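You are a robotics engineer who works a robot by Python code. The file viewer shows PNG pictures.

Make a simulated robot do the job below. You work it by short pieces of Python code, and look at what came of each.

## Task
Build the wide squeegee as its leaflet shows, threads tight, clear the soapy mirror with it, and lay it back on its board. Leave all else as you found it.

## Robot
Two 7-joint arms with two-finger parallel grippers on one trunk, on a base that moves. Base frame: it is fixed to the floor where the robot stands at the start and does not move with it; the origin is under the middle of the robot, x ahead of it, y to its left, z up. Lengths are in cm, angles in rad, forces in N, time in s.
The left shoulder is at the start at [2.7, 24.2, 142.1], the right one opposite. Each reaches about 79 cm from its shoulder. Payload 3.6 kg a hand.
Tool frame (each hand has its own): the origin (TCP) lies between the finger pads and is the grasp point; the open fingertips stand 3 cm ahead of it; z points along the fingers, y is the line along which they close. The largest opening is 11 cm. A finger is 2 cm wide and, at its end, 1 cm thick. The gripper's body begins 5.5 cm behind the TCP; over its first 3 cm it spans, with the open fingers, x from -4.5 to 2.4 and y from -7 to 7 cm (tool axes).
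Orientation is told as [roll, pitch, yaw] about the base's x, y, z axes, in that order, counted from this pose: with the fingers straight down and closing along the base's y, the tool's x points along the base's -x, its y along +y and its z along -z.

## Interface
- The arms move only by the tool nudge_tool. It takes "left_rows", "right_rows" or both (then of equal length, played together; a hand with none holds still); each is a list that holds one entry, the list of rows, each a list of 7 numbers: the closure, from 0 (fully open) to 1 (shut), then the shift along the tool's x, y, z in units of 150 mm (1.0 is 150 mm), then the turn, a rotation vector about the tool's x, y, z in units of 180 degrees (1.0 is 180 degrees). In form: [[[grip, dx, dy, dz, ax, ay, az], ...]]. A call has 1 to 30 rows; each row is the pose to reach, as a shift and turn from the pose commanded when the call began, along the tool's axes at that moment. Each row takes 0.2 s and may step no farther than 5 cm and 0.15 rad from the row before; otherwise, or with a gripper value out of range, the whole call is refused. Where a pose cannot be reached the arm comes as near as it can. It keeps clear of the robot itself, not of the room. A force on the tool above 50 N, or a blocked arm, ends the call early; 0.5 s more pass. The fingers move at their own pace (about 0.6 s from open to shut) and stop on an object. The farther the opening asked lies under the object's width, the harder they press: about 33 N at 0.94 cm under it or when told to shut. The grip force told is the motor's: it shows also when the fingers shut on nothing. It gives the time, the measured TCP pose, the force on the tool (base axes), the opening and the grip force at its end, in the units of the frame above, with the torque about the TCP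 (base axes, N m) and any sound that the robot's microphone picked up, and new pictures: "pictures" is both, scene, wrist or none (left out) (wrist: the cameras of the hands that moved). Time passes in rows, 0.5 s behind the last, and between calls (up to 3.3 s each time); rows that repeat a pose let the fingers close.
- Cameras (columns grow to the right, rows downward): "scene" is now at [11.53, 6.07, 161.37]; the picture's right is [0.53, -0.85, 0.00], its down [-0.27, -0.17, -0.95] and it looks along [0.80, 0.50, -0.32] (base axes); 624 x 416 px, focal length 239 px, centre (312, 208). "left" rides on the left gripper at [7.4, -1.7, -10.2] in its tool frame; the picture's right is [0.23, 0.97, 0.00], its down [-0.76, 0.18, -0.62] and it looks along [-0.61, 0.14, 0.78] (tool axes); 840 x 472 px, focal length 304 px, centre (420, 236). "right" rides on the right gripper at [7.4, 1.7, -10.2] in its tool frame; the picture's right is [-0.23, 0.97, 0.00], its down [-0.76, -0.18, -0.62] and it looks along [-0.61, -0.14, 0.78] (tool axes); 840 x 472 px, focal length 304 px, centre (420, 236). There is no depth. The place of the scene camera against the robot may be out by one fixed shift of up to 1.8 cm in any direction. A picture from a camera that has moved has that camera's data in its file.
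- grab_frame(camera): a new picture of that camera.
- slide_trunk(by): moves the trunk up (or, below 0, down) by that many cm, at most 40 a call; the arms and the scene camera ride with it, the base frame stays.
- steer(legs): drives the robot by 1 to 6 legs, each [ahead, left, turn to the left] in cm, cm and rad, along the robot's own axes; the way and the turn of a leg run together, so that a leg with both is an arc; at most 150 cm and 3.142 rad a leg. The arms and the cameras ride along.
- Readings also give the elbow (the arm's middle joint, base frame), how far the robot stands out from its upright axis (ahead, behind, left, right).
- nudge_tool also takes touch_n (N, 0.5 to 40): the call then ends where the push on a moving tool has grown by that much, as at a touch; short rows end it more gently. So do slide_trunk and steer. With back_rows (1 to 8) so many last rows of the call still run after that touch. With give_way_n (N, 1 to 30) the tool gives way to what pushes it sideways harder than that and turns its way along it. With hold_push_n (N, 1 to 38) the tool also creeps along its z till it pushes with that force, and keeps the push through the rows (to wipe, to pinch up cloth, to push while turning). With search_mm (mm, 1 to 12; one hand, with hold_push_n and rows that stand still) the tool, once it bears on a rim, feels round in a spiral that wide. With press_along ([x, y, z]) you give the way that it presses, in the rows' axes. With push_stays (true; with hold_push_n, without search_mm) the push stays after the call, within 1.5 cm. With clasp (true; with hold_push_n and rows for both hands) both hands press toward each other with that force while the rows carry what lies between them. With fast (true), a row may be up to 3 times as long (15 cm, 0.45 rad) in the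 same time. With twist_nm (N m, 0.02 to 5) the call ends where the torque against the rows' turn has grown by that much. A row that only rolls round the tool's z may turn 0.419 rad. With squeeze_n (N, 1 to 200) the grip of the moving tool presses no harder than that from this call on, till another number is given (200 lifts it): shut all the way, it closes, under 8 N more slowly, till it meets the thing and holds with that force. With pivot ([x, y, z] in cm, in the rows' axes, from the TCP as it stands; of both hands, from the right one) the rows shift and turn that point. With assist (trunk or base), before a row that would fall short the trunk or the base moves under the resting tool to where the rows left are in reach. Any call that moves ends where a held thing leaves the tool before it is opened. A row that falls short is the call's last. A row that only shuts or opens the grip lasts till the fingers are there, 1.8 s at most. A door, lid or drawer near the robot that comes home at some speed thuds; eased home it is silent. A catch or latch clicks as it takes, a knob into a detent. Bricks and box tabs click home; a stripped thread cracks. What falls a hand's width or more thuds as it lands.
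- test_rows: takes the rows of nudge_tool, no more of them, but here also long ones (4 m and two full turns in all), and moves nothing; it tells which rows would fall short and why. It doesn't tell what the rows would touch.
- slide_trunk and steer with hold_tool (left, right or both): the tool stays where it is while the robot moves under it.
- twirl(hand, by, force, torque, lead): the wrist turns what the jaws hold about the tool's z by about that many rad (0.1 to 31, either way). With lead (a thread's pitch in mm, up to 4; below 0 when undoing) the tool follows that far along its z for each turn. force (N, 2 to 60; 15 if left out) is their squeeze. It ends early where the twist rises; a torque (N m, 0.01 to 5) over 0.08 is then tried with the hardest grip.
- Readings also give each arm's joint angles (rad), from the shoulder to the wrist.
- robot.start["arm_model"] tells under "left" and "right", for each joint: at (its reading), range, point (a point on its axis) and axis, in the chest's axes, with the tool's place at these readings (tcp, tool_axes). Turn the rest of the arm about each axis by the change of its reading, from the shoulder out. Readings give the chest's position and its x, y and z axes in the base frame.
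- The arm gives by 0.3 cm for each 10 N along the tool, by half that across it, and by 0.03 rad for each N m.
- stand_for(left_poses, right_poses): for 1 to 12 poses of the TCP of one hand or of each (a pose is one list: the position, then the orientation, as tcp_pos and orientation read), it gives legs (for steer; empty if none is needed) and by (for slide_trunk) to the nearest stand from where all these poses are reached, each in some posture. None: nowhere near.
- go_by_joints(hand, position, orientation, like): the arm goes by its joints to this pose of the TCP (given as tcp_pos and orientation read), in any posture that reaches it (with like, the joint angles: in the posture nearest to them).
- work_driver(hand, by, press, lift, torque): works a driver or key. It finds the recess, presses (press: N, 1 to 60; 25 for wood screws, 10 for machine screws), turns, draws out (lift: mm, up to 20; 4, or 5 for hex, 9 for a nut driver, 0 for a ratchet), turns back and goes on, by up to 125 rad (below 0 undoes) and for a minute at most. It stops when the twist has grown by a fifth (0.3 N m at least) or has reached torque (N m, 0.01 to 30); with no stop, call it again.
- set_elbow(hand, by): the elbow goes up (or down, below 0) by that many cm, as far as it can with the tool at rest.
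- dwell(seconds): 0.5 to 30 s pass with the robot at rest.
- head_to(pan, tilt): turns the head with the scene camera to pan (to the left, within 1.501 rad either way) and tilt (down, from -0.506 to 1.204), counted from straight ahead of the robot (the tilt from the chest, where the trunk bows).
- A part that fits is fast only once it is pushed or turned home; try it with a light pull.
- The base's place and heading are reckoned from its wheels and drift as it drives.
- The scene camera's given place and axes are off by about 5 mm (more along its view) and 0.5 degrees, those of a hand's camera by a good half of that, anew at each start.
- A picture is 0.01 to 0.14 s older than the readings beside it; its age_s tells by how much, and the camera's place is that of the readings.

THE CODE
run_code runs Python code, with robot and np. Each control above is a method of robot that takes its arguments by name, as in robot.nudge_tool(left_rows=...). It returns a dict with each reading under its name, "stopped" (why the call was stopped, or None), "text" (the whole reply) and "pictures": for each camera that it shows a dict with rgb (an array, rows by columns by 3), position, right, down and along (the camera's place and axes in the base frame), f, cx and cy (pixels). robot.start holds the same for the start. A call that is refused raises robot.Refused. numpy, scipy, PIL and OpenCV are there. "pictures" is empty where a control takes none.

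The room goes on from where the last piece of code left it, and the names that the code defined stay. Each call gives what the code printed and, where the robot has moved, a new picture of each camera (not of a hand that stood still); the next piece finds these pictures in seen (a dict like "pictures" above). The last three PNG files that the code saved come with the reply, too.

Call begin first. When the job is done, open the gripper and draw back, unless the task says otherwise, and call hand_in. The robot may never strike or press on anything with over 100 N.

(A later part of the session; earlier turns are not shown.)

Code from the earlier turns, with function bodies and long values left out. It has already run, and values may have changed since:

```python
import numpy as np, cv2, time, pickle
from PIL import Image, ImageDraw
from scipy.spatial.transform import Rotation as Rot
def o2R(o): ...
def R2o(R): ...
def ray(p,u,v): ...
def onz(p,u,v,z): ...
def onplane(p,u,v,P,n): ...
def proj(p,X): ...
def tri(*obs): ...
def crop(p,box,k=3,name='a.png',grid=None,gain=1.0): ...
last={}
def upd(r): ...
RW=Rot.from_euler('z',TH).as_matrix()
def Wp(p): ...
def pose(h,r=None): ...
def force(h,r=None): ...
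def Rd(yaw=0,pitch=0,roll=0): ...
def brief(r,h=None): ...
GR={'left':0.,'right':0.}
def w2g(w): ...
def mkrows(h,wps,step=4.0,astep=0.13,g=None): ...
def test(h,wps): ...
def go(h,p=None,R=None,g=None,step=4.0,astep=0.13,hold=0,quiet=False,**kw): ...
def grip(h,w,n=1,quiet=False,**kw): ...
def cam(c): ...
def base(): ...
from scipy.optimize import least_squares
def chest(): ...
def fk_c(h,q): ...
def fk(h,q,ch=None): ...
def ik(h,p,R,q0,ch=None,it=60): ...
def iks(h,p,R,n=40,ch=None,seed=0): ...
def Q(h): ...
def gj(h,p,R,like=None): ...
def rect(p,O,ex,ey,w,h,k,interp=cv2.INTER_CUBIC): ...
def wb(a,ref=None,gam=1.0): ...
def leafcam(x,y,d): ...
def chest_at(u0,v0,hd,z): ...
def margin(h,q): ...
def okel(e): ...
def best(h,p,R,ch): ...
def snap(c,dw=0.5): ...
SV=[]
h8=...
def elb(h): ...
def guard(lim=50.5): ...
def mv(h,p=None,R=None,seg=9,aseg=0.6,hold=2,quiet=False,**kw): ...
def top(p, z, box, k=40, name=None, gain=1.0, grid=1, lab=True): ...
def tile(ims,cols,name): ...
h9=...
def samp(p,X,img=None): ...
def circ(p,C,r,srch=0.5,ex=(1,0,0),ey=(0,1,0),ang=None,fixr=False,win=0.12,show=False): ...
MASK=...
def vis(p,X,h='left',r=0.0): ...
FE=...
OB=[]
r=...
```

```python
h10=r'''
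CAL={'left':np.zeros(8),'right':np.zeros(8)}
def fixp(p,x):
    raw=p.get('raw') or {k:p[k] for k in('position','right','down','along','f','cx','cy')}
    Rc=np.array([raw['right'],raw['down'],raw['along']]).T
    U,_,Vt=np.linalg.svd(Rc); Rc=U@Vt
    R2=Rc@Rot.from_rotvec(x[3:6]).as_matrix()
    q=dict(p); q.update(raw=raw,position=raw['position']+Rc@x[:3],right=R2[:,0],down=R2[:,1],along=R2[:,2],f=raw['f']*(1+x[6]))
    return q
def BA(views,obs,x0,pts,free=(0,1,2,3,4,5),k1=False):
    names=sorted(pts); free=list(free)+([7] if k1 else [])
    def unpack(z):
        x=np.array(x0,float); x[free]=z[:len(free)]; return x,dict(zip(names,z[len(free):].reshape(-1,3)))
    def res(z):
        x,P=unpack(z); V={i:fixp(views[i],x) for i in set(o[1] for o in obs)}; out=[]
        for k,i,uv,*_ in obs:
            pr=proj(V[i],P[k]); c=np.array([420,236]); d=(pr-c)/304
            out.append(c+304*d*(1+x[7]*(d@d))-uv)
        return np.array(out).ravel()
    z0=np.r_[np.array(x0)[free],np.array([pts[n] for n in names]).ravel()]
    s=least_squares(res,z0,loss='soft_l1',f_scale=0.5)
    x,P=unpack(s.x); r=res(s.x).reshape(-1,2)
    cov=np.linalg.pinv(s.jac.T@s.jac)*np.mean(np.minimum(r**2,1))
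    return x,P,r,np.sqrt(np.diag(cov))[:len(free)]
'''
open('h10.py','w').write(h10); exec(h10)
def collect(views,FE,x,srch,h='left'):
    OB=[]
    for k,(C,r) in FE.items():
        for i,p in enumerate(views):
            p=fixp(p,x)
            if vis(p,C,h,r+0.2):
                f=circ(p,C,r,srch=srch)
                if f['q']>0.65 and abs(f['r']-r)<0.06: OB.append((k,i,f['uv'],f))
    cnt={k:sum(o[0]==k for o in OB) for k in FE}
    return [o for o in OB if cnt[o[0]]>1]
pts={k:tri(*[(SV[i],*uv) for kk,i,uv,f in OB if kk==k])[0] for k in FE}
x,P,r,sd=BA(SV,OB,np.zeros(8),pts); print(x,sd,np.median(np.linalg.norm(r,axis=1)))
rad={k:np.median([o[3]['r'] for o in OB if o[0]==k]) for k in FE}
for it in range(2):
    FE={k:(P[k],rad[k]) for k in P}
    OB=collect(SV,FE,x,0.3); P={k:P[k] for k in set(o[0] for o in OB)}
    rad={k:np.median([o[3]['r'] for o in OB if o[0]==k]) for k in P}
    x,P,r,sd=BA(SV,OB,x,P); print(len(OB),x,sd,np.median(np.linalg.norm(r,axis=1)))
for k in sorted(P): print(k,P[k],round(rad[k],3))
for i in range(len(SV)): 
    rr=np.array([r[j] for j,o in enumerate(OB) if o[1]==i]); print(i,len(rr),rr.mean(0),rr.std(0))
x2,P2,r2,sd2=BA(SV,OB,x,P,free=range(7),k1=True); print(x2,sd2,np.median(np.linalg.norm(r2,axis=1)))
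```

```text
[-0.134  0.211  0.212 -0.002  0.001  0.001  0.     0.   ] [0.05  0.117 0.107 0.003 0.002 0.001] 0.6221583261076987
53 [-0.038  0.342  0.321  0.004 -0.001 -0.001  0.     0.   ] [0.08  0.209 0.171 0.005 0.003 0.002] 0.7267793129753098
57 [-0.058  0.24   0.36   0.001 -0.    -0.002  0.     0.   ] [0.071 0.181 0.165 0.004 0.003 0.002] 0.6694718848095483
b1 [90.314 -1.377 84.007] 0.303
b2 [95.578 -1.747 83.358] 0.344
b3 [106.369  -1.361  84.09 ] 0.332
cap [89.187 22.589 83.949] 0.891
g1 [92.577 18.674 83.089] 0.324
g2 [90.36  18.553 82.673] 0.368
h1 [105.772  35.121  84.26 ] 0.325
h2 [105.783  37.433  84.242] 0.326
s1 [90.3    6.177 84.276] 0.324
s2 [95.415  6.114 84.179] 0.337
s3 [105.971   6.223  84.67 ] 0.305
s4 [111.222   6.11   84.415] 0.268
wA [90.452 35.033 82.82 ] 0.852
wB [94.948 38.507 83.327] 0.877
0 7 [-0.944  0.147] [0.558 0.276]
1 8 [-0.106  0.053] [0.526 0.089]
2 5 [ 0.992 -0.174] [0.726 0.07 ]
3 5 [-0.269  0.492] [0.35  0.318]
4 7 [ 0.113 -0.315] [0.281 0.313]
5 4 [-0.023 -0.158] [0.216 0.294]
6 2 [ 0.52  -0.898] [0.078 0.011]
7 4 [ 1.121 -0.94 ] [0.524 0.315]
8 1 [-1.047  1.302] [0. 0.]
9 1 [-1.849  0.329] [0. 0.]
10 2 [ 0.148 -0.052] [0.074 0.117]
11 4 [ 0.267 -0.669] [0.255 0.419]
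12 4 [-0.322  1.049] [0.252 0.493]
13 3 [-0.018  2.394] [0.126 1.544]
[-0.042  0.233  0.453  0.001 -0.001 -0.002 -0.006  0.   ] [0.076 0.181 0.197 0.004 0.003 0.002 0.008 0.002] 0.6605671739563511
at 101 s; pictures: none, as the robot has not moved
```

```python
h11=r'''
def pert(p,y):
    # y: tool pose noise, 3 shift (cm) and 3 turn (rad) about the TCP
    q=dict(p); dR=Rot.from_rotvec(y[3:]).as_matrix(); tp=p['tp']
    q['position']=tp+y[:3]+dR@(p['position']-tp)
    for k in('right','down','along'): q[k]=dR@p[k]
    return q
def BA2(views,obs,x0,pts,free=(0,1,2,3,4,5),sp=0.04,sr=0.002,spx=0.3,extra=None):
    names=sorted(pts); free=list(free); vi=sorted(set(o[1] for o in obs)); nf=len(free); nv=len(vi)
    byv={i:[o for o in obs if o[1]==i] for i in vi}
    def unpack(z):
        x=np.array(x0,float); x[free]=z[:nf]
        return x,dict(zip(vi,z[nf:nf+6*nv].reshape(-1,6))),dict(zip(names,z[nf+6*nv:].reshape(-1,3)))
    def res(z,only=False):
        x,Y,P=unpack(z); out=[]
        for i in vi:
            V=pert(fixp(views[i],x),Y[i])
            out.append(((proj(V,np.array([P[o[0]] for o in byv[i]]))-np.array([o[2] for o in byv[i]]))/spx).ravel())
        if only: return np.concatenate(out).reshape(-1,2)*spx
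        for i in vi: out.append(Y[i]/np.r_[[sp]*3,[sr]*3])
        if nf: out.append(x[free]/np.array([.3,.3,.3,.005,.005,.005,.01,.01])[free])
        if extra: out.append(np.array(extra(P)))
        return np.concatenate(out)
    z0=np.r_[np.array(x0)[free],np.zeros(6*nv),np.array([pts[n] for n in names]).ravel()]
    s=least_squares(res,z0,loss='soft_l1',f_scale=2.0,x_scale='jac',max_nfev=30)
    x,Y,P=unpack(s.x); r=res(s.x,True)
    sd=np.sqrt(np.diag(np.linalg.pinv(s.jac.T@s.jac)))
    order=[o for i in vi for o in byv[i]]
    return dict(x=x,Y=Y,P=P,r=r,sd=sd[:nf],sdP=dict(zip(names,sd[nf+6*nv:].reshape(-1,3))),obs=order)
def collect(views,FE,x,srch,h='left',Y=None,qmin=0.45):
    OB=[]
    for i,p in enumerate(views):
        p=fixp(p,x)
        if Y and i in Y: p=pert(p,Y[i])
        for k,(C,r) in FE.items():
            if vis(p,C,h,r+0.1):
                f=circ(p,C,r,srch=srch)
                views[i]['_f']=p['_f']
                if f['q']>qmin and abs(f['r']-r)<0.06: OB.append((k,i,f['uv'],f))
    cnt={k:sum(o[0]==k for o in OB) for k in FE}
    return [o for o in OB if cnt[o[0]]>1]
'''
open('h11.py','w').write(h11); exec(h11)
FE={'brass':((99.4,20.0,82.9),1.19),'wA':((90.45,35.0,82.9),0.86),'wB':((94.95,38.5,83.3),0.87),'g1':((92.6,18.65,82.9),0.35),'g2':((90.3,18.5,82.9),0.35),
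'h1':((105.8,35.1,84.3),0.33),'h2':((105.8,37.45,84.3),0.32),'s1':((90.3,6.15,84.25),0.33),'s2':((95.4,6.15,84.25),0.33),'s3':((106.3,6.15,84.25),0.33),'s4':((111.3,6.15,84.25),0.31),
'b1':((90.3,-1.35,84.0),0.32),'b2':((95.4,-1.35,84.0),0.33),'b3':((106.3,-1.35,84.0),0.33),'b4':((111.3,-1.35,84.0),0.33),'cap':((89.2,22.6,83.95),0.89),'eye':((90.4,26.3,83.5),0.28)}
x=np.array([-0.06,0.24,0.3,0,0,0,0,0.]); Y=None
for it in range(3):
    OB=collect(SV,FE,x,0.32 if it==0 else 0.12,Y=Y); P={k:np.array(FE[k][0]) for k in set(o[0] for o in OB)}
    B=BA2(SV,OB,x,P); x,Y=B['x'],B['Y']
    for k in P: FE[k]=(B['P'][k],float(np.median([o[3]['r'] for o in OB if o[0]==k])))
    print(len(OB),x,B['sd'],np.median(np.linalg.norm(B['r'],axis=1)))
for k in sorted(P): print(k,B['P'][k],B['sdP'][k],round(FE[k][1],3),sum(o[0]==k for o in OB))
for i in Y: print(i,sum(o[1]==i for o in OB),Y[i][:3],Y[i][3:]*1000)
```

```text
93 [-0.174  0.312  0.307  0.003  0.004 -0.001  0.     0.   ] [0.042 0.135 0.159 0.002 0.002 0.001] 0.14390372384934852
95 [-0.169  0.296  0.325  0.003  0.003 -0.001  0.     0.   ] [0.041 0.135 0.157 0.002 0.002 0.001] 0.13885206235278705
95 [-0.169  0.281  0.323  0.002  0.003 -0.001  0.     0.   ] [0.041 0.133 0.156 0.002 0.002 0.001] 0.14175504596942348
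b1 [90.302 -1.287 84.081] [0.046 0.067 0.229] 0.313 4
b2 [95.401 -1.318 84.053] [0.065 0.107 0.268] 0.336 2
b3 [106.406  -1.351  84.04 ] [0.087 0.077 0.232] 0.34 5
b4 [111.532  -1.371  84.022] [0.116 0.086 0.235] 0.307 3
brass [99.477 20.002 82.92 ] [0.033 0.031 0.212] 1.203 8
cap [89.169 22.564 83.982] [0.028 0.027 0.21 ] 0.892 8
eye [90.602 26.157 83.624] [0.027 0.027 0.209] 0.28 8
g1 [92.572 18.668 82.962] [0.031 0.03  0.216] 0.326 4
g2 [90.276 18.438 83.066] [0.029 0.029 0.212] 0.362 7
h1 [105.73   35.098  84.406] [0.041 0.037 0.212] 0.326 7
h2 [105.724  37.394  84.408] [0.044 0.039 0.212] 0.324 6
s1 [90.305  6.135 84.225] [0.039 0.048 0.219] 0.318 4
s2 [95.392  6.114 84.212] [0.044 0.044 0.221] 0.336 5
s3 [106.45    6.069  84.115] [0.113 0.054 0.251] 0.311 4
s4 [111.604   6.052  84.058] [0.099 0.054 0.234] 0.279 4
wA [90.429 34.972 82.996] [0.031 0.03  0.211] 0.856 8
wB [94.783 38.427 83.661] [0.033 0.033 0.21 ] 0.906 8
0 9 [ 0.018 -0.055 -0.032] [-2.294 -0.003 -0.936]
1 11 [ 0.003 -0.009  0.012] [-0.251  0.202 -1.169]
2 8 [-0.01   0.108  0.015] [ 1.734 -0.526  0.882]
3 7 [ 0.05  -0.021  0.043] [ 0.618 -0.893  0.361]
4 10 [-0.03  -0.019 -0.045] [0.353 0.676 1.273]
5 8 [-0.016 -0.008 -0.013] [-0.792  0.222 -0.53 ]
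6 4 [-0.026  0.006 -0.014] [ 0.86   1.364 -0.046]
7 4 [-0.087  0.023  0.01 ] [0.346 2.458 0.989]
8 3 [ 0.008  0.044 -0.004] [ 1.415 -0.055 -0.471]
9 4 [ 0.032  0.016 -0.035] [-0.15  -1.302  0.069]
10 5 [-0.027 -0.022  0.007] [-0.278  0.732 -0.018]
11 9 [-0.039  0.057 -0.02 ] [ 0.919  1.334 -0.638]
12 9 [ 0.034 -0.057  0.076] [-1.733 -0.539  0.258]
13 4 [ 0.119 -0.024  0.015] [-1.127 -2.26   1.156]
at 101 s; pictures: none, as the robot has not moved
```

```python
CAL['left']=x.copy()
SVc=[pert(fixp(p,x),Y[i]) for i,p in enumerate(SV)]
ims=[]
for i,p in enumerate(SVc):
    u,v=proj(p,(112,26.5,92)); print(i,u.round(),v.round(),vis(p,(112,26.5,92)))
# extra views of the tap from the right side
mv('left',(96,22,99),Rd(0,-0.2))
T1=fixp(snap('left'),CAL['left'])
mv('left',(99,12,97),Rd(0.5,-0.45))
T2=fixp(snap('left'),CAL['left'])
mv('left',(98,24,97),Rd(0.0,-0.55))
T3=fixp(snap('left'),CAL['left'])
crop(T2,(300,0,700,300),3,'a.png',20,1.5);crop(T3,(250,0,650,300),3,'b.png',20,1.5);crop(SVc[2],(560,80,840,330),4,'c.png',20,1.5)
```

```text
0 446.0 324.0 False
1 605.0 349.0 False
2 792.0 251.0 True
3 553.0 309.0 False
4 342.0 387.0 False
5 350.0 387.0 False
6 261.0 252.0 False
7 207.0 275.0 False
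8 -0.0 -11.0 False
9 29.0 117.0 True
10 205.0 327.0 False
11 485.0 364.0 False
12 402.0 369.0 False
13 220.0 320.0 False
t=104.0 stop=None
  left: p=[95.82 22.05 98.93] o=[ 0.002 -0.201 -0.006] F=[ 0.6 -0.4 -1.1] M=[ 0.   -0.02  0.01] w=10.97 ff=0.1 el=[ 76.  43. 107.]
t=106.7 stop=None
  left: p=[98.82 12.1  96.85] o=[-0.007 -0.456  0.501] F=[ 0.1  0.1 -0.5] M=[ 0.   -0.04  0.02] w=10.97 ff=0.0 el=[ 80.  33. 105.]
t=109.2 stop=None
  left: p=[98.04 24.05 97.04] o=[-0.003 -0.546  0.006] F=[ 0.2 -0.6  0.8] M=[0.   0.04 0.04] w=10.97 ff=0.1 el=[ 72.  48. 109.]
at 110 s; pictures: scene, left, a.png, b.png, c.png
```

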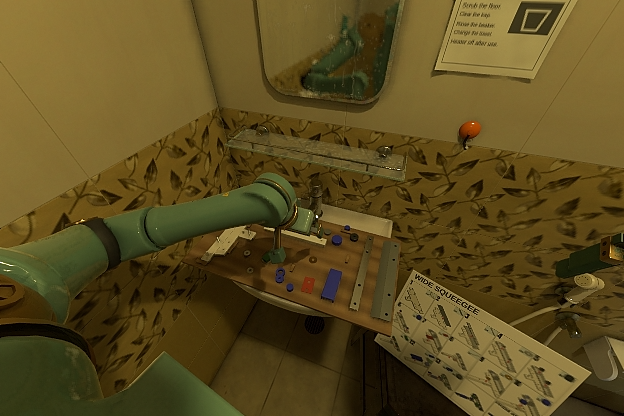

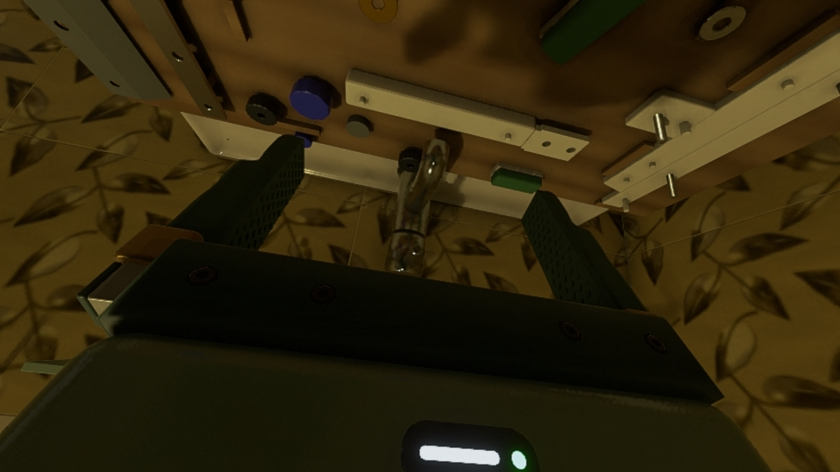

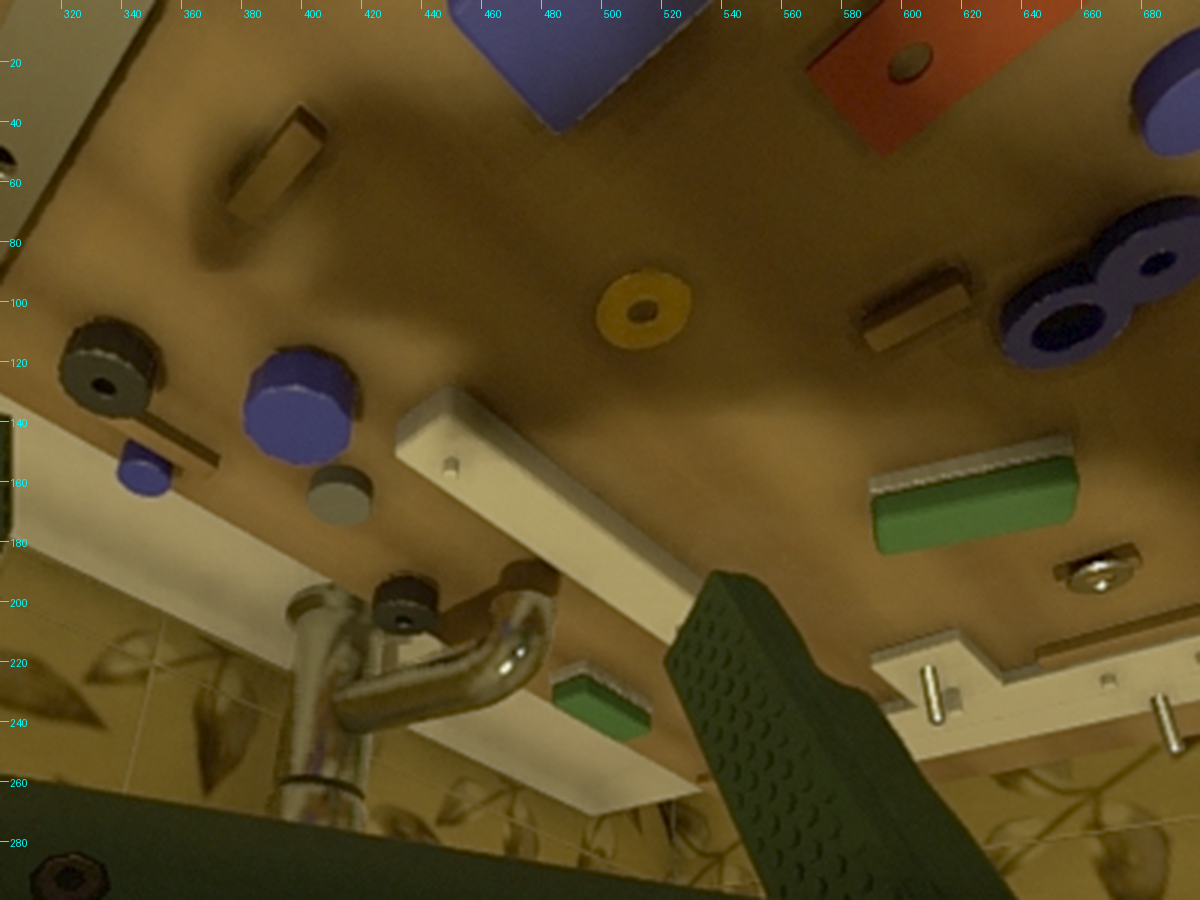

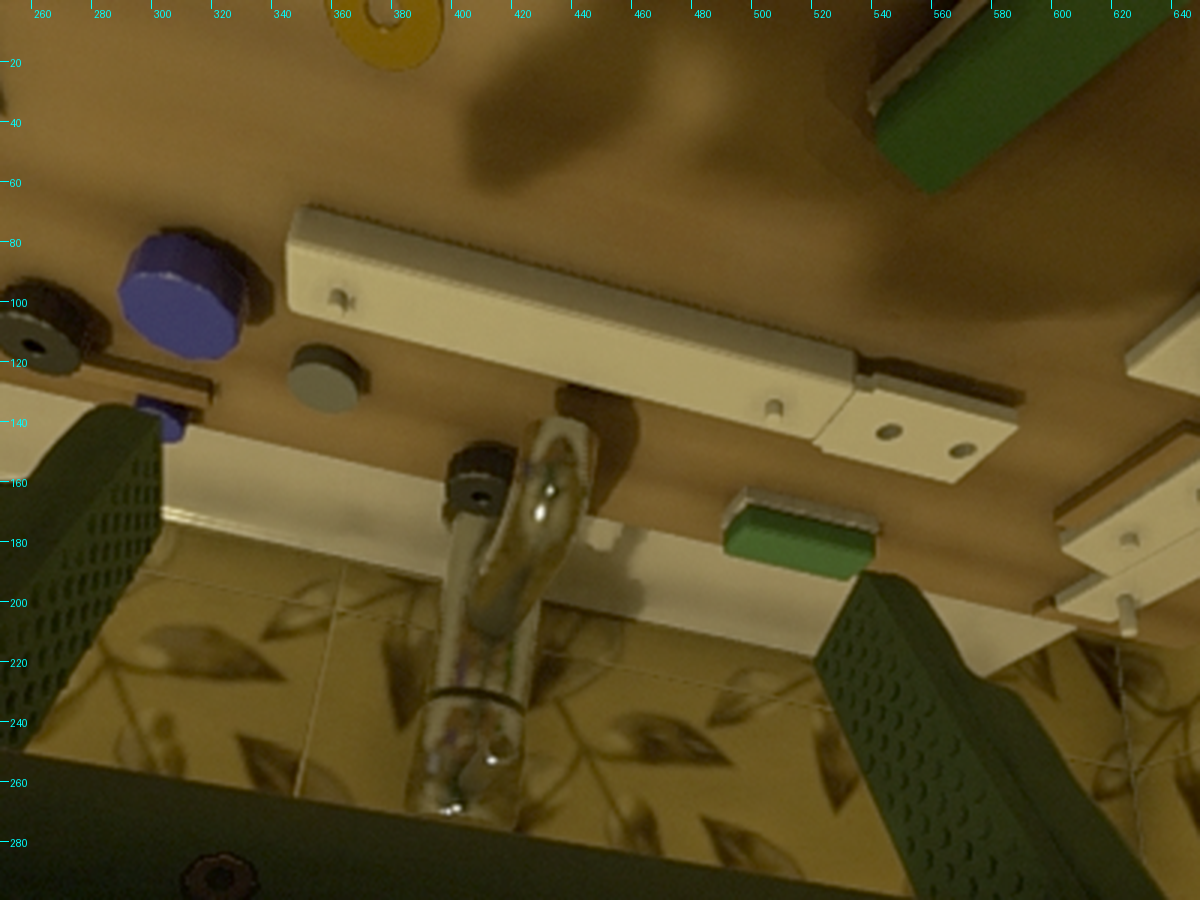

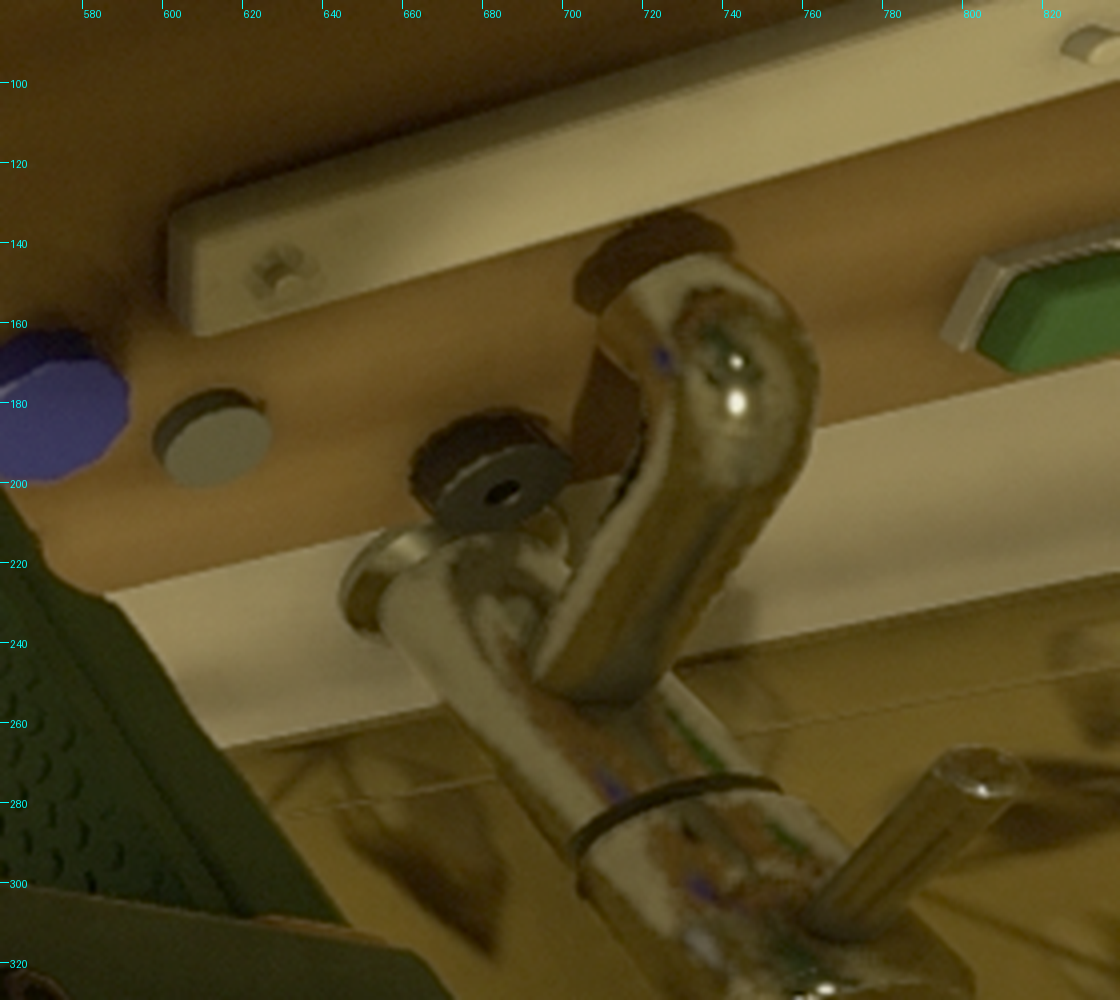

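```python
V2=SVc[2]
print('spout mouth',tri((V2,725,158),(T2,474,201),(T3,436,148)))
print('spout bend',tri((V2,742,175),(T2,471,218),(T3,432,166)))
print('spout root',tri((V2,710,247),(T2,418,235),(T3,414,203)))
print('lever tip',tri((V2,804,273),(T3,416,249)))
print('ring',tri((V2,728,288),(T2,407,262),(T3,408,235)))
print('nut2 top',tri((V2,685,202),(T2,434,206.5),(T3,409.5,165)))
print('nut1 top',tri((T2,334,128),(T3,261,115),(SVc[3],385.5,206.5)))
print('knob top',tri((T2,398.5,139.5),(T3,310,102),(SVc[3],441.5,191.5)))
print('thumb top',tri((T2,412.5,166),(T3,357.5,129),(V2,613,190.5)))
print('cap2 top',tri((T2,347.5,159),(SVc[3],409,232),(SVc[6],144,154)))
SV+= [T1,T2,T3]
for it in range(2):
    OB=collect(SV,FE,x,0.25 if it==0 else 0.12,Y=Y); P={k:np.array(FE[k][0]) for k in set(o[0] for o in OB)}
    B=BA2(SV,OB,x,P); x,Y=B['x'],B['Y']
    for k in P: FE[k]=(B['P'][k],float(np.median([o[3]['r'] for o in OB if o[0]==k])))
    print(len(OB),x,B['sd'],np.median(np.linalg.norm(B['r'],axis=1)))
for k in sorted(P): print(k,B['P'][k],B['sdP'][k],round(FE[k][1],3),sum(o[0]==k for o in OB))
CAL['left']=x.copy()
```

```text
spout mouth (array([108.88 ,  26.309,  84.835]), [0.04, 0.14, 0.15])
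spout bend (array([109.091,  26.211,  86.802]), [0.04, 0.05, 0.01])
spout root (array([117.755,  26.22 ,  86.242]), [0.14, 0.15, 0.06])
lever tip (array([112.466,  26.3  ,  93.456]), [0.03, 0.03])
ring (array([119.616,  26.263,  89.492]), [0.12, 0.19, 0.08])
nut2 top (array([113.247,  24.596,  84.412]), [0.09, 0.06, 0.04])
nut1 top (array([110.843,  10.749,  84.329]), [0.04, 0.05, 0.05])
knob top (array([107.8  ,  15.354,  84.329]), [0.04, 0.02, 0.03])
thumb top (array([110.617,  19.06 ,  83.464]), [0.05, 0.14, 0.11])
cap2 top (array([114.178,  13.701,  83.755]), [0.08, 0.02, 0.09])
114 [-0.144  0.275  0.286  0.001  0.002 -0.002  0.     0.   ] [0.037 0.062 0.06  0.002 0.001 0.001] 0.14072962844813452
115 [-0.147  0.277  0.286  0.001  0.002 -0.002  0.     0.   ] [0.037 0.062 0.06  0.002 0.001 0.001] 0.14367493925323177
b1 [90.296 -1.267 84.161] [0.043 0.06  0.106] 0.313 4
b2 [95.392 -1.299 84.134] [0.061 0.102 0.175] 0.336 2
b3 [106.394  -1.336  84.127] [0.071 0.064 0.106] 0.342 7
b4 [111.509  -1.351  84.124] [0.084 0.062 0.106] 0.307 6
brass [99.463 20.005 82.995] [0.031 0.029 0.083] 1.197 9
cap [89.167 22.564 84.018] [0.027 0.026 0.081] 0.893 9
eye [90.598 26.157 83.669] [0.027 0.026 0.081] 0.286 9
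g1 [92.575 18.671 82.988] [0.028 0.028 0.085] 0.325 6
g2 [90.273 18.437 83.121] [0.028 0.028 0.085] 0.361 7
h1 [105.722  35.097  84.456] [0.039 0.035 0.087] 0.329 8
h2 [105.714  37.394  84.461] [0.041 0.038 0.088] 0.325 7
s1 [90.3    6.143 84.289] [0.036 0.045 0.094] 0.318 4
s2 [95.383  6.123 84.284] [0.04  0.04  0.096] 0.337 5
s3 [106.391   6.082  84.249] [0.057 0.041 0.093] 0.317 7
s4 [111.491   6.08   84.237] [0.075 0.045 0.101] 0.271 5
wA [90.427 34.973 83.023] [0.03  0.03  0.087] 0.865 10
wB [94.783 38.426 83.707] [0.031 0.033 0.086] 0.905 10
at 110 s; pictures: none, as the robot has not moved
```

```python
h12=r'''
def down(h,dz,tn=2.0,step=0.15,d=(0,0,-1),**kw):
    p,R=pose(h); n=int(np.ceil(dz/step)); dd=R.T@np.array(d,float)
    rows=[[GR[h]]+[float(x) for x in dd*dz*(i+1)/n/15]+[0,0,0] for i in range(n)]
    r=upd(robot.nudge_tool(**{h+'_rows':[rows]},touch_n=tn,**kw)); brief(r,h); return r
def rel(h,d,R=None,step=1.0,hold=2,quiet=False,g=None,rv=None,**kw):
    # shift of the commanded pose by d (room axes), turn by rv (room axes)
    if g is not None: GR[h]=g
    p,R0_=pose(h); d=np.array(d,float); rv=np.zeros(3) if rv is None else np.array(rv,float)
    n=int(max(1,np.ceil(np.linalg.norm(d)/step),np.ceil(np.linalg.norm(rv)/0.1))); dd=R0_.T@d; rr=R0_.T@rv
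    rows=[[GR[h]]+[float(x) for x in dd*(i+1)/n/15]+[float(x) for x in rr*(i+1)/n/np.pi] for i in range(n)]
    rows+=[rows[-1]]*hold
    r=upd(robot.nudge_tool(**{h+'_rows':[rows]},**kw))
    if not quiet or r['stopped']: brief(r,h)
    return r
def shot(h,dw=0.5):
    return fixp(snap(h,dw),CAL[h])
'''
open('h12.py','w').write(h12); exec(h12)
mv('left',(99.5,26,92),Rd(0),g=w2g(1.5))
mv('left',(99.5,26,87.2),Rd(0))
r=down('left',2.0,2.0,0.1); print(r['text'])
r=upd(robot.dwell(seconds=0.6)); brief(r,'left')
A=cam('left')
```

```text
t=111.3 stop=None
  left: p=[99.38 26.   91.97] o=[-0.002  0.001 -0.002] F=[0.6 0.3 0.6] M=[-0.02 -0.    0.  ] w=1.52 ff=0.0 el=[ 77.  45. 109.]
t=112.5 stop=None
  left: p=[99.25 26.02 87.22] o=[0.006 0.003 0.001] F=[-0.1 -0.9  0.5] M=[-0.05 -0.01  0.01] w=1.52 ff=0.1 el=[ 77.  44. 107.]
t=115.9 stop=stopped in row 15 (left hand): the force on the tool changed by as much as was asked; the commanded pose now lies on the row's line, as far along as the tool got
  left: p=[99.7  26.04 85.87] o=[0.006 0.005 0.001] F=[-0.9  0.4  1.6] M=[ 0.02 -0.02 -0.04] w=1.52 ff=0.1 el=[ 76.  43. 107.]
t: 115.9
left_tcp_pos: [83.96, 59.75, 85.87]
left_orientation: [0.006, 0.005, 0.364]
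left_force: [-1.0, 0.1, 1.6]
left_moment: [0.02, -0.01, -0.04]
left_gripper_width: 1.52
left_finger_force: 0.1
left_joint angles: [0.74, 0.698, -0.84, 1.513, 1.527, -1.906, 1.326]
left_elbow: [56.17, 67.21, 106.78]
right_tcp_pos: [89.06, 9.23, 115.98]
right_orientation: [0.005, -0.399, 0.207]
right_force: [0.0, 0.9, -0.3]
right_moment: [0.03, -0.03, 0.02]
right_gripper_width: 11.02
right_finger_force: 0.1
right_joint angles: [2.005, 0.96, -1.679, 2.272, 2.004, -1.778, 1.876]
right_elbow: [77.18, -20.88, 132.36]
left joints allow a turn about the tool's z of: [4.189, -1.571]
trunk travel left (down, up): [-37.5, 38.8]
robot x, y, heading: [43.15, 21.41, 0.213]
stands out: [53.3, 29.4, 50.4, 54.5]
chest position: [46.59, 21.67, 126.08]
chest axes: [[0.974, 0.2081, -0.0892], [-0.209, 0.9779, 0.0], [0.0872, 0.0186, 0.996]]
head pan, tilt: [0.497, 0.749]
stopped in row 15 (left hand): the force on the tool changed by as much as was asked; the commanded pose now lies on the row's line, as far along as the tool got
t=116.5 stop=None
  left: p=[99.7  26.04 85.87] o=[0.006 0.005 0.001] F=[-0.6  0.9  1.9] M=[ 0.02  0.02 -0.02] w=1.48 ff=0.1 el=[ 76.  43. 107.]
at 117 s; pictures: scene, left
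```

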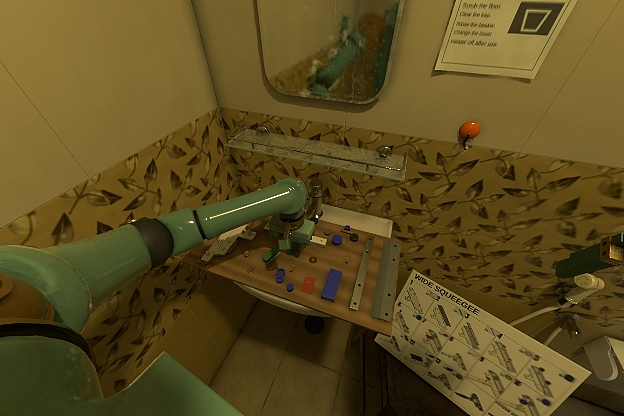

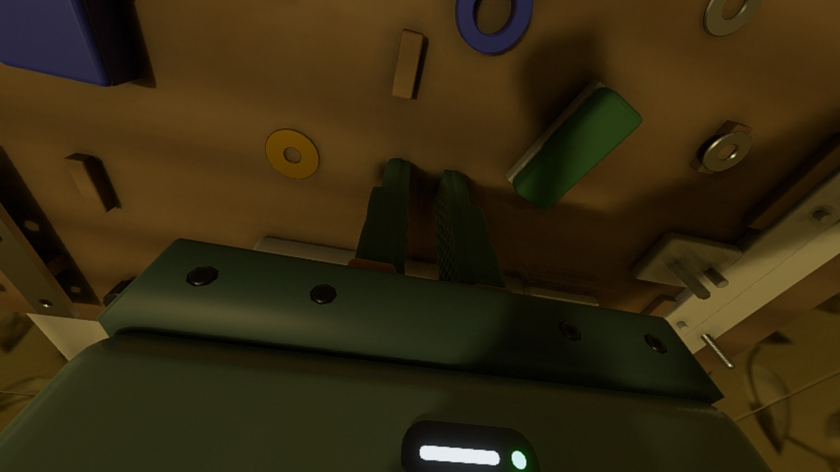

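```python
def vpos(A):
    # where the tool really is, judged from the brass washer and washer B
    out=[]
    for k in('brass','wB'):
        f=circ(A,FE[k][0],FE[k][1],srch=0.4); out.append(FE[k][0]-f['C'])
    return np.mean(out,0)[:2]
rel('left',(0,0,1.5))
cum=np.zeros(3); p0=pose('left')[0]
for d in [(0,0,0),(0.05,0,0),(0.05,0,0),(0.1,0,0),(-0.1,0,0),(-0.1,0,0),(0,0.05,0),(0,0.1,0),(0,-0.15,0),(0,0,1),(0,0,-1),(0,0,-0.5),(0,0,-0.3),(0,0,0.8)]:
    cum+=d
    r=rel('left',d,quiet=True,step=0.25); pa=pose('left')[0]; A=shot('left'); p,R=pose('left')
    print(cum,'| meas',(pa-p0).round(2),(p-p0).round(2),(R2o(R)*1000).round(),'| vis-meas',vpos(A).round(3),'chest',chest()[0])
```

```text
t=117.7 stop=None
  left: p=[99.68 26.04 87.46] o=[0.006 0.003 0.001] F=[-0.2 -0.2  1. ] M=[ 0.   -0.02  0.01] w=1.48 ff=0.0 el=[ 76.  44. 108.]
[0. 0. 0.] | meas [-0.   -0.01 -0.01] [-0.   -0.01 -0.01] [6. 3. 1.] | vis-meas [-0.151 -0.069] chest [ 51.271   3.717 126.08 ]
[0.05 0.   0.  ] | meas [ 0.    0.   -0.01] [ 0.    0.   -0.01] [6. 3. 1.] | vis-meas [-0.154 -0.077] chest [ 51.271   3.717 126.08 ]
[0.1 0.  0. ] | meas [ 0.   -0.02 -0.14] [ 0.   -0.02 -0.14] [6. 3. 1.] | vis-meas [-0.176 -0.047] chest [ 51.271   3.717 126.08 ]
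[0.2 0.  0. ] | meas [-0.03 -0.06 -0.08] [-0.04 -0.07 -0.08] [6. 3. 1.] | vis-meas [-0.03   0.038] chest [ 51.271   3.717 126.08 ]
[0.1 0.  0. ] | meas [-0.03 -0.06 -0.08] [-0.03 -0.06 -0.08] [6. 3. 1.] | vis-meas [-0.024  0.042] chest [ 51.271   3.717 126.08 ]
[0. 0. 0.] | meas [-0.13 -0.03 -0.03] [-0.13 -0.04 -0.02] [6. 3. 1.] | vis-meas [-0.107 -0.023] chest [ 51.271   3.717 126.08 ]
[0.   0.05 0.  ] | meas [-0.13 -0.05 -0.02] [-0.13 -0.05 -0.02] [6. 3. 1.] | vis-meas [-0.116 -0.028] chest [ 51.271   3.717 126.08 ]
[0.   0.15 0.  ] | meas [-0.06  0.02 -0.14] [-0.06  0.02 -0.14] [6. 3. 1.] | vis-meas [0.052 0.047] chest [ 51.271   3.717 126.08 ]
[0. 0. 0.] | meas [-0.05 -0.05  0.07] [-0.05 -0.04  0.07] [6. 3. 1.] | vis-meas [0.093 0.002] chest [ 51.271   3.717 126.08 ]
[0. 0. 1.] | meas [-0.24  0.02  0.9 ] [-0.23  0.    0.9 ] [6. 3. 1.] | vis-meas [-0.064 -0.019] chest [ 51.271   3.717 126.08 ]
[0. 0. 0.] | meas [-0.08  0.02 -0.05] [-0.09  0.   -0.04] [ 7.  5. -3.] | vis-meas [-0.086 -0.014] chest [ 51.271   3.717 126.08 ]
[ 0.   0.  -0.5] | meas [-0.2   0.11 -0.58] [-0.18  0.12 -0.56] [ 7.  5. -3.] | vis-meas [-0.089 -0.085] chest [ 51.271   3.717 126.08 ]
[ 0.   0.  -0.8] | meas [-0.11  0.06 -0.79] [-0.11  0.06 -0.78] [ 7.  5. -3.] | vis-meas [-0.082  0.088] chest [ 51.271   3.717 126.08 ]
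[0. 0. 0.] | meas [-0.17 -0.01 -0.15] [-0.17 -0.03 -0.15] [ 7.  5. -3.] | vis-meas [ 0.031 -0.009] chest [ 51.271   3.717 126.08 ]
at 137 s; pictures: scene, left
```

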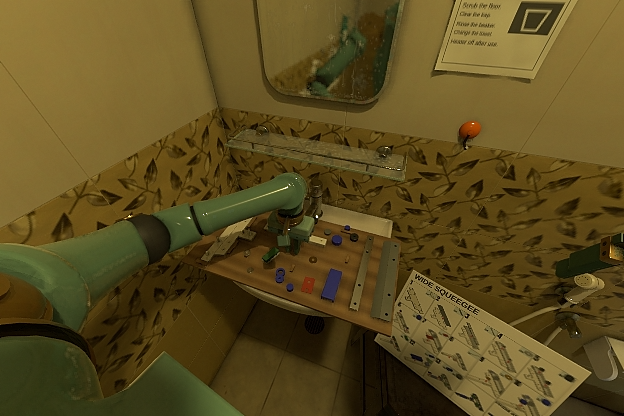

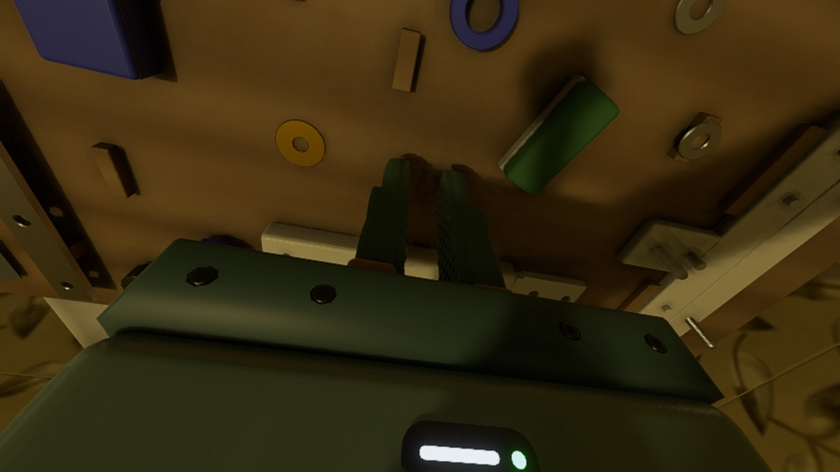

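```python
h13=r'''
def loc(A,FEs,h='left',srch=0.3,sp=0.08,sr=0.0025,spx=0.2,verbose=False,qmin=0.5):
    obs=[]
    for k,(C,r) in FEs.items():
        if vis(A,C,h,r+0.05):
            f=circ(A,C,r,srch=srch)
            if f['q']>qmin and abs(f['r']-r)<0.05: obs.append((k,C,f['uv']))
    if not obs: return A,np.zeros(6),[]
    X=np.array([o[1] for o in obs]); U=np.array([o[2] for o in obs])
    s=least_squares(lambda y:np.r_[((proj(pert(A,y),X)-U)/spx).ravel(),y/np.r_[[sp]*3,[sr]*3]],np.zeros(6),loss='soft_l1',f_scale=2,x_scale=np.r_[[sp]*3,[sr]*3])
    q=pert(A,s.x); q['tp']=A['tp']+s.x[:3]; q['tR']=Rot.from_rotvec(s.x[3:]).as_matrix()@A['tR']
    if verbose: print('   loc',[(o[0],round(float(np.linalg.norm(proj(q,o[1])-o[2])),2)) for o in obs],s.x[:3],s.x[3:]*1000)
    return q,s.x,[o[0] for o in obs]
'''
open('h13.py','w').write(h13); exec(h13)
mv('left',(96,26,88.5),Rd(0))
cum=np.zeros(3); p0=None; ref=None
for d in [(0,0,0),(0.05,0,0),(0.05,0,0),(0.1,0,0),(-0.05,0,0),(-0.05,0,0),(-0.1,0,0),(0,0.05,0),(0,0.05,0),(0,0.1,0),(0,-0.05,0),(0,-0.15,0),(0,0,1),(0,0,-1),(0,0,-0.5),(0,0,-0.3),(0,0,0.8)]:
    cum+=d
    r=rel('left',d,quiet=True,step=0.25); A=shot('left')
    if ref is None:
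        q,y,ks=loc(A,FE,verbose=True); ref={}
        for k in ks:
            f=circ(q,FE[k][0],FE[k][1],srch=0.1); ref[k]=(f['C'],f['r'])
        p0=q['tp']; Ra=q['tR']
    A2=dict(A); 
    q,y,ks=loc(A,ref,sp=0.3,sr=0.002,spx=0.1)
    print(cum,'| true',(q['tp']-p0).round(3),(Rot.from_matrix(q['tR']@Ra.T).as_rotvec()*1000).round(1),'| read',(A['tp']-p0).round(2),len(ks),Q('left'))
```

```text
t=137.6 stop=None
  left: p=[96.   25.96 88.68] o=[-0.001 -0.003 -0.001] F=[0.9 0.4 0.2] M=[0.01 0.04 0.01] w=1.48 ff=0.0 el=[ 75.  46. 108.]
   loc [('wA', 0.42), ('wB', 0.15), ('g1', 0.47), ('s3', 0.17), ('eye', 0.56)] [ 0.1   -0.004  0.006] [ 1.169 -2.514 -0.91 ]
[0. 0. 0.] | true [ 0.005 -0.008 -0.011] [1.  0.8 0.2] | read [-0.1   0.   -0.01] 4 [ 0.707  0.813 -0.852  1.747  1.609 -1.957  1.48 ]
[0.05 0.   0.  ] | true [-0.146  0.088 -0.343] [-0.5 -1.  -0.3] | read [-0.08  0.07 -0.27] 5 [ 0.709  0.812 -0.853  1.744  1.609 -1.957  1.478]
[0.1 0.  0. ] | true [-0.158 -0.012 -0.283] [ 0.3 -0.7  0.1] | read [-0.09 -0.01 -0.21] 5 [ 0.709  0.81  -0.853  1.74   1.607 -1.955  1.477]
[0.2 0.  0. ] | true [ 0.154  0.094 -0.121] [ 1.3 -1.6  0.5] | read [ 0.13  0.05 -0.13] 5 [ 0.712  0.808 -0.852  1.733  1.609 -1.955  1.471]
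[0.15 0.   0.  ] | true [ 0.156  0.101 -0.113] [ 1.2 -1.4  0.6] | read [ 0.14  0.06 -0.13] 5 [ 0.712  0.808 -0.852  1.733  1.609 -1.955  1.471]
[0.1 0.  0. ] | true [-0.005  0.031 -0.059] [-0.4  0.7  0. ] | read [ 0.03  0.09 -0.02] 5 [ 0.712  0.808 -0.853  1.737  1.609 -1.957  1.475]
[0. 0. 0.] | true [-0.121  0.102 -0.262] [0.9 1.1 0.7] | read [-0.04  0.1  -0.18] 4 [ 0.709  0.81  -0.853  1.74   1.607 -1.955  1.477]
[0.   0.05 0.  ] | true [ 0.042  0.175 -0.081] [ 2.1  2.2 -0.4] | read [-0.02  0.19 -0.08] 4 [ 0.709  0.813 -0.852  1.742  1.609 -1.955  1.475]
[0.  0.1 0. ] | true [ 0.041  0.166 -0.071] [ 1.8  3.  -1. ] | read [-0.02  0.19 -0.08] 4 [ 0.709  0.813 -0.852  1.742  1.609 -1.955  1.475]
[0.  0.2 0. ] | true [-0.164  0.253 -0.198] [ 0.4 -2.7  0.1] | read [-0.07  0.29 -0.08] 5 [ 0.707  0.813 -0.852  1.74   1.609 -1.953  1.471]
[0.   0.15 0.  ] | true [-0.145  0.24  -0.225] [1.7 1.  0.4] | read [-0.07  0.28 -0.08] 4 [ 0.707  0.813 -0.852  1.74   1.609 -1.953  1.471]
[0. 0. 0.] | true [-0.053  0.001 -0.207] [1.2 1.5 0.2] | read [-0.03  0.13 -0.15] 4 [ 0.709  0.812 -0.853  1.744  1.607 -1.955  1.478]
[0. 0. 1.] | true [-0.065  0.152  0.842] [-0.4  0.5 -0.1] | read [-0.08  0.11  0.84] 4 [ 0.728  0.822 -0.857  1.759  1.641 -1.979  1.501]
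[0. 0. 0.] | true [-0.104  0.162 -0.24 ] [1. 1. 1.] | read [-0.17  0.05 -0.16] 4 [ 0.712  0.813 -0.857  1.742  1.611 -1.953  1.477]
[ 0.   0.  -0.5] | true [-0.198 -0.    -0.706] [ 2.2  2.3 -0.1] | read [-0.17  0.08 -0.55] 4 [ 0.703  0.808 -0.857  1.731  1.593 -1.939  1.464]
[ 0.   0.  -0.8] | true [-0.02   0.101 -0.959] [1.6 0.9 3.1] | read [-0.03  0.11 -0.96] 5 [ 0.698  0.805 -0.857  1.724  1.585 -1.93   1.456]
[0. 0. 0.] | true [-0.099  0.053 -0.207] [1.3 0.5 1.3] | read [-0.1   0.09 -0.1 ] 5 [ 0.714  0.813 -0.859  1.742  1.611 -1.951  1.477]
at 161 s; pictures: scene, left
```

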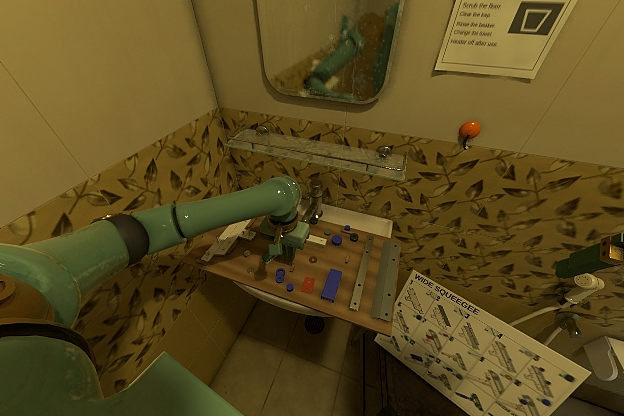

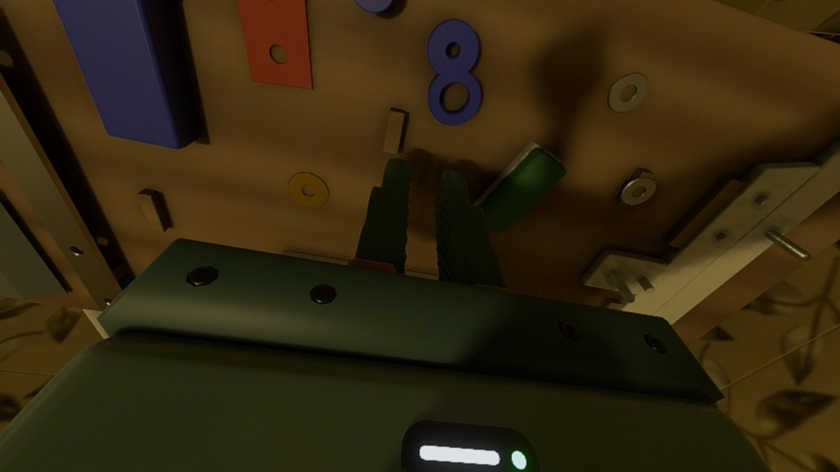

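```python
mv('left',(96,30,93),Rd(0),g=0)
HV=[]
for p,R in [((95,41,92),Rd(0.0,-0.15)),((100,43,92),Rd(0.0,-0.4)),((104,42,92),Rd(0.1,-0.35)),((103,41,92),Rd(0.9,-0.35)),((99,42,92),Rd(1.1,-0.45)),((94,41,92),Rd(0.7,-0.3))]:
    r=mv('left',p,R); HV.append(shot('left'))
    if r['stopped']: break
for i in (1,3,4):
    if i<len(HV): crop(HV[i],(200,0,700,300),3,f'v{i}.png',20,gain=1.4)
```

```text
t=161.9 stop=None
  left: p=[95.95 29.89 92.96] o=[-0.003 -0.004 -0.001] F=[ 0.2 -0.4  0. ] M=[0.04 0.01 0.02] w=10.96 ff=0.0 el=[ 74.  49. 111.]
   elbow [ 71.  52. 113.] -> [ 68.  47. 105.] 
t=164.9 stop=None
  left: p=[95.02 40.99 91.98] o=[-0.    -0.15   0.001] F=[-0.6  0.3  0.6] M=[ 0.02 -0.01 -0.06] w=10.96 ff=0.1 el=[ 65.  49. 104.]
t=166.5 stop=None
  left: p=[100.07  43.05  91.87] o=[ 0.001 -0.398 -0.003] F=[-0.7  0.7 -0.2] M=[ 0.   -0.02 -0.01] w=10.96 ff=0.2 el=[ 65.  47. 103.]
t=168.1 stop=None
  left: p=[104.06  41.96  92.08] o=[ 0.001 -0.351  0.098] F=[0.6 0.1 0.5] M=[0.01 0.02 0.01] w=10.96 ff=0.0 el=[ 70.  45. 103.]
t=171.4 stop=None
  left: p=[103.02  40.75  92.05] o=[ 0.005 -0.349  0.9  ] F=[ 0.  -0.4  0.3] M=[-0.02  0.02 -0.04] w=10.96 ff=0.1 el=[ 72.  38. 101.]
t=172.8 stop=None
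  left: p=[98.92 42.16 91.96] o=[-0.007 -0.453  1.098] F=[0.1 0.9 0.1] M=[ 0.02  0.   -0.03] w=10.96 ff=0.1 el=[68. 38. 99.]
t=174.7 stop=None
  left: p=[94.09 40.92 92.1 ] o=[ 0.001 -0.298  0.696] F=[0.6 0.2 0.3] M=[-0.   -0.03 -0.02] w=10.96 ff=0.0 el=[64. 40. 98.]
at 175 s; pictures: scene, left, v1.png, v3.png, v4.png
```

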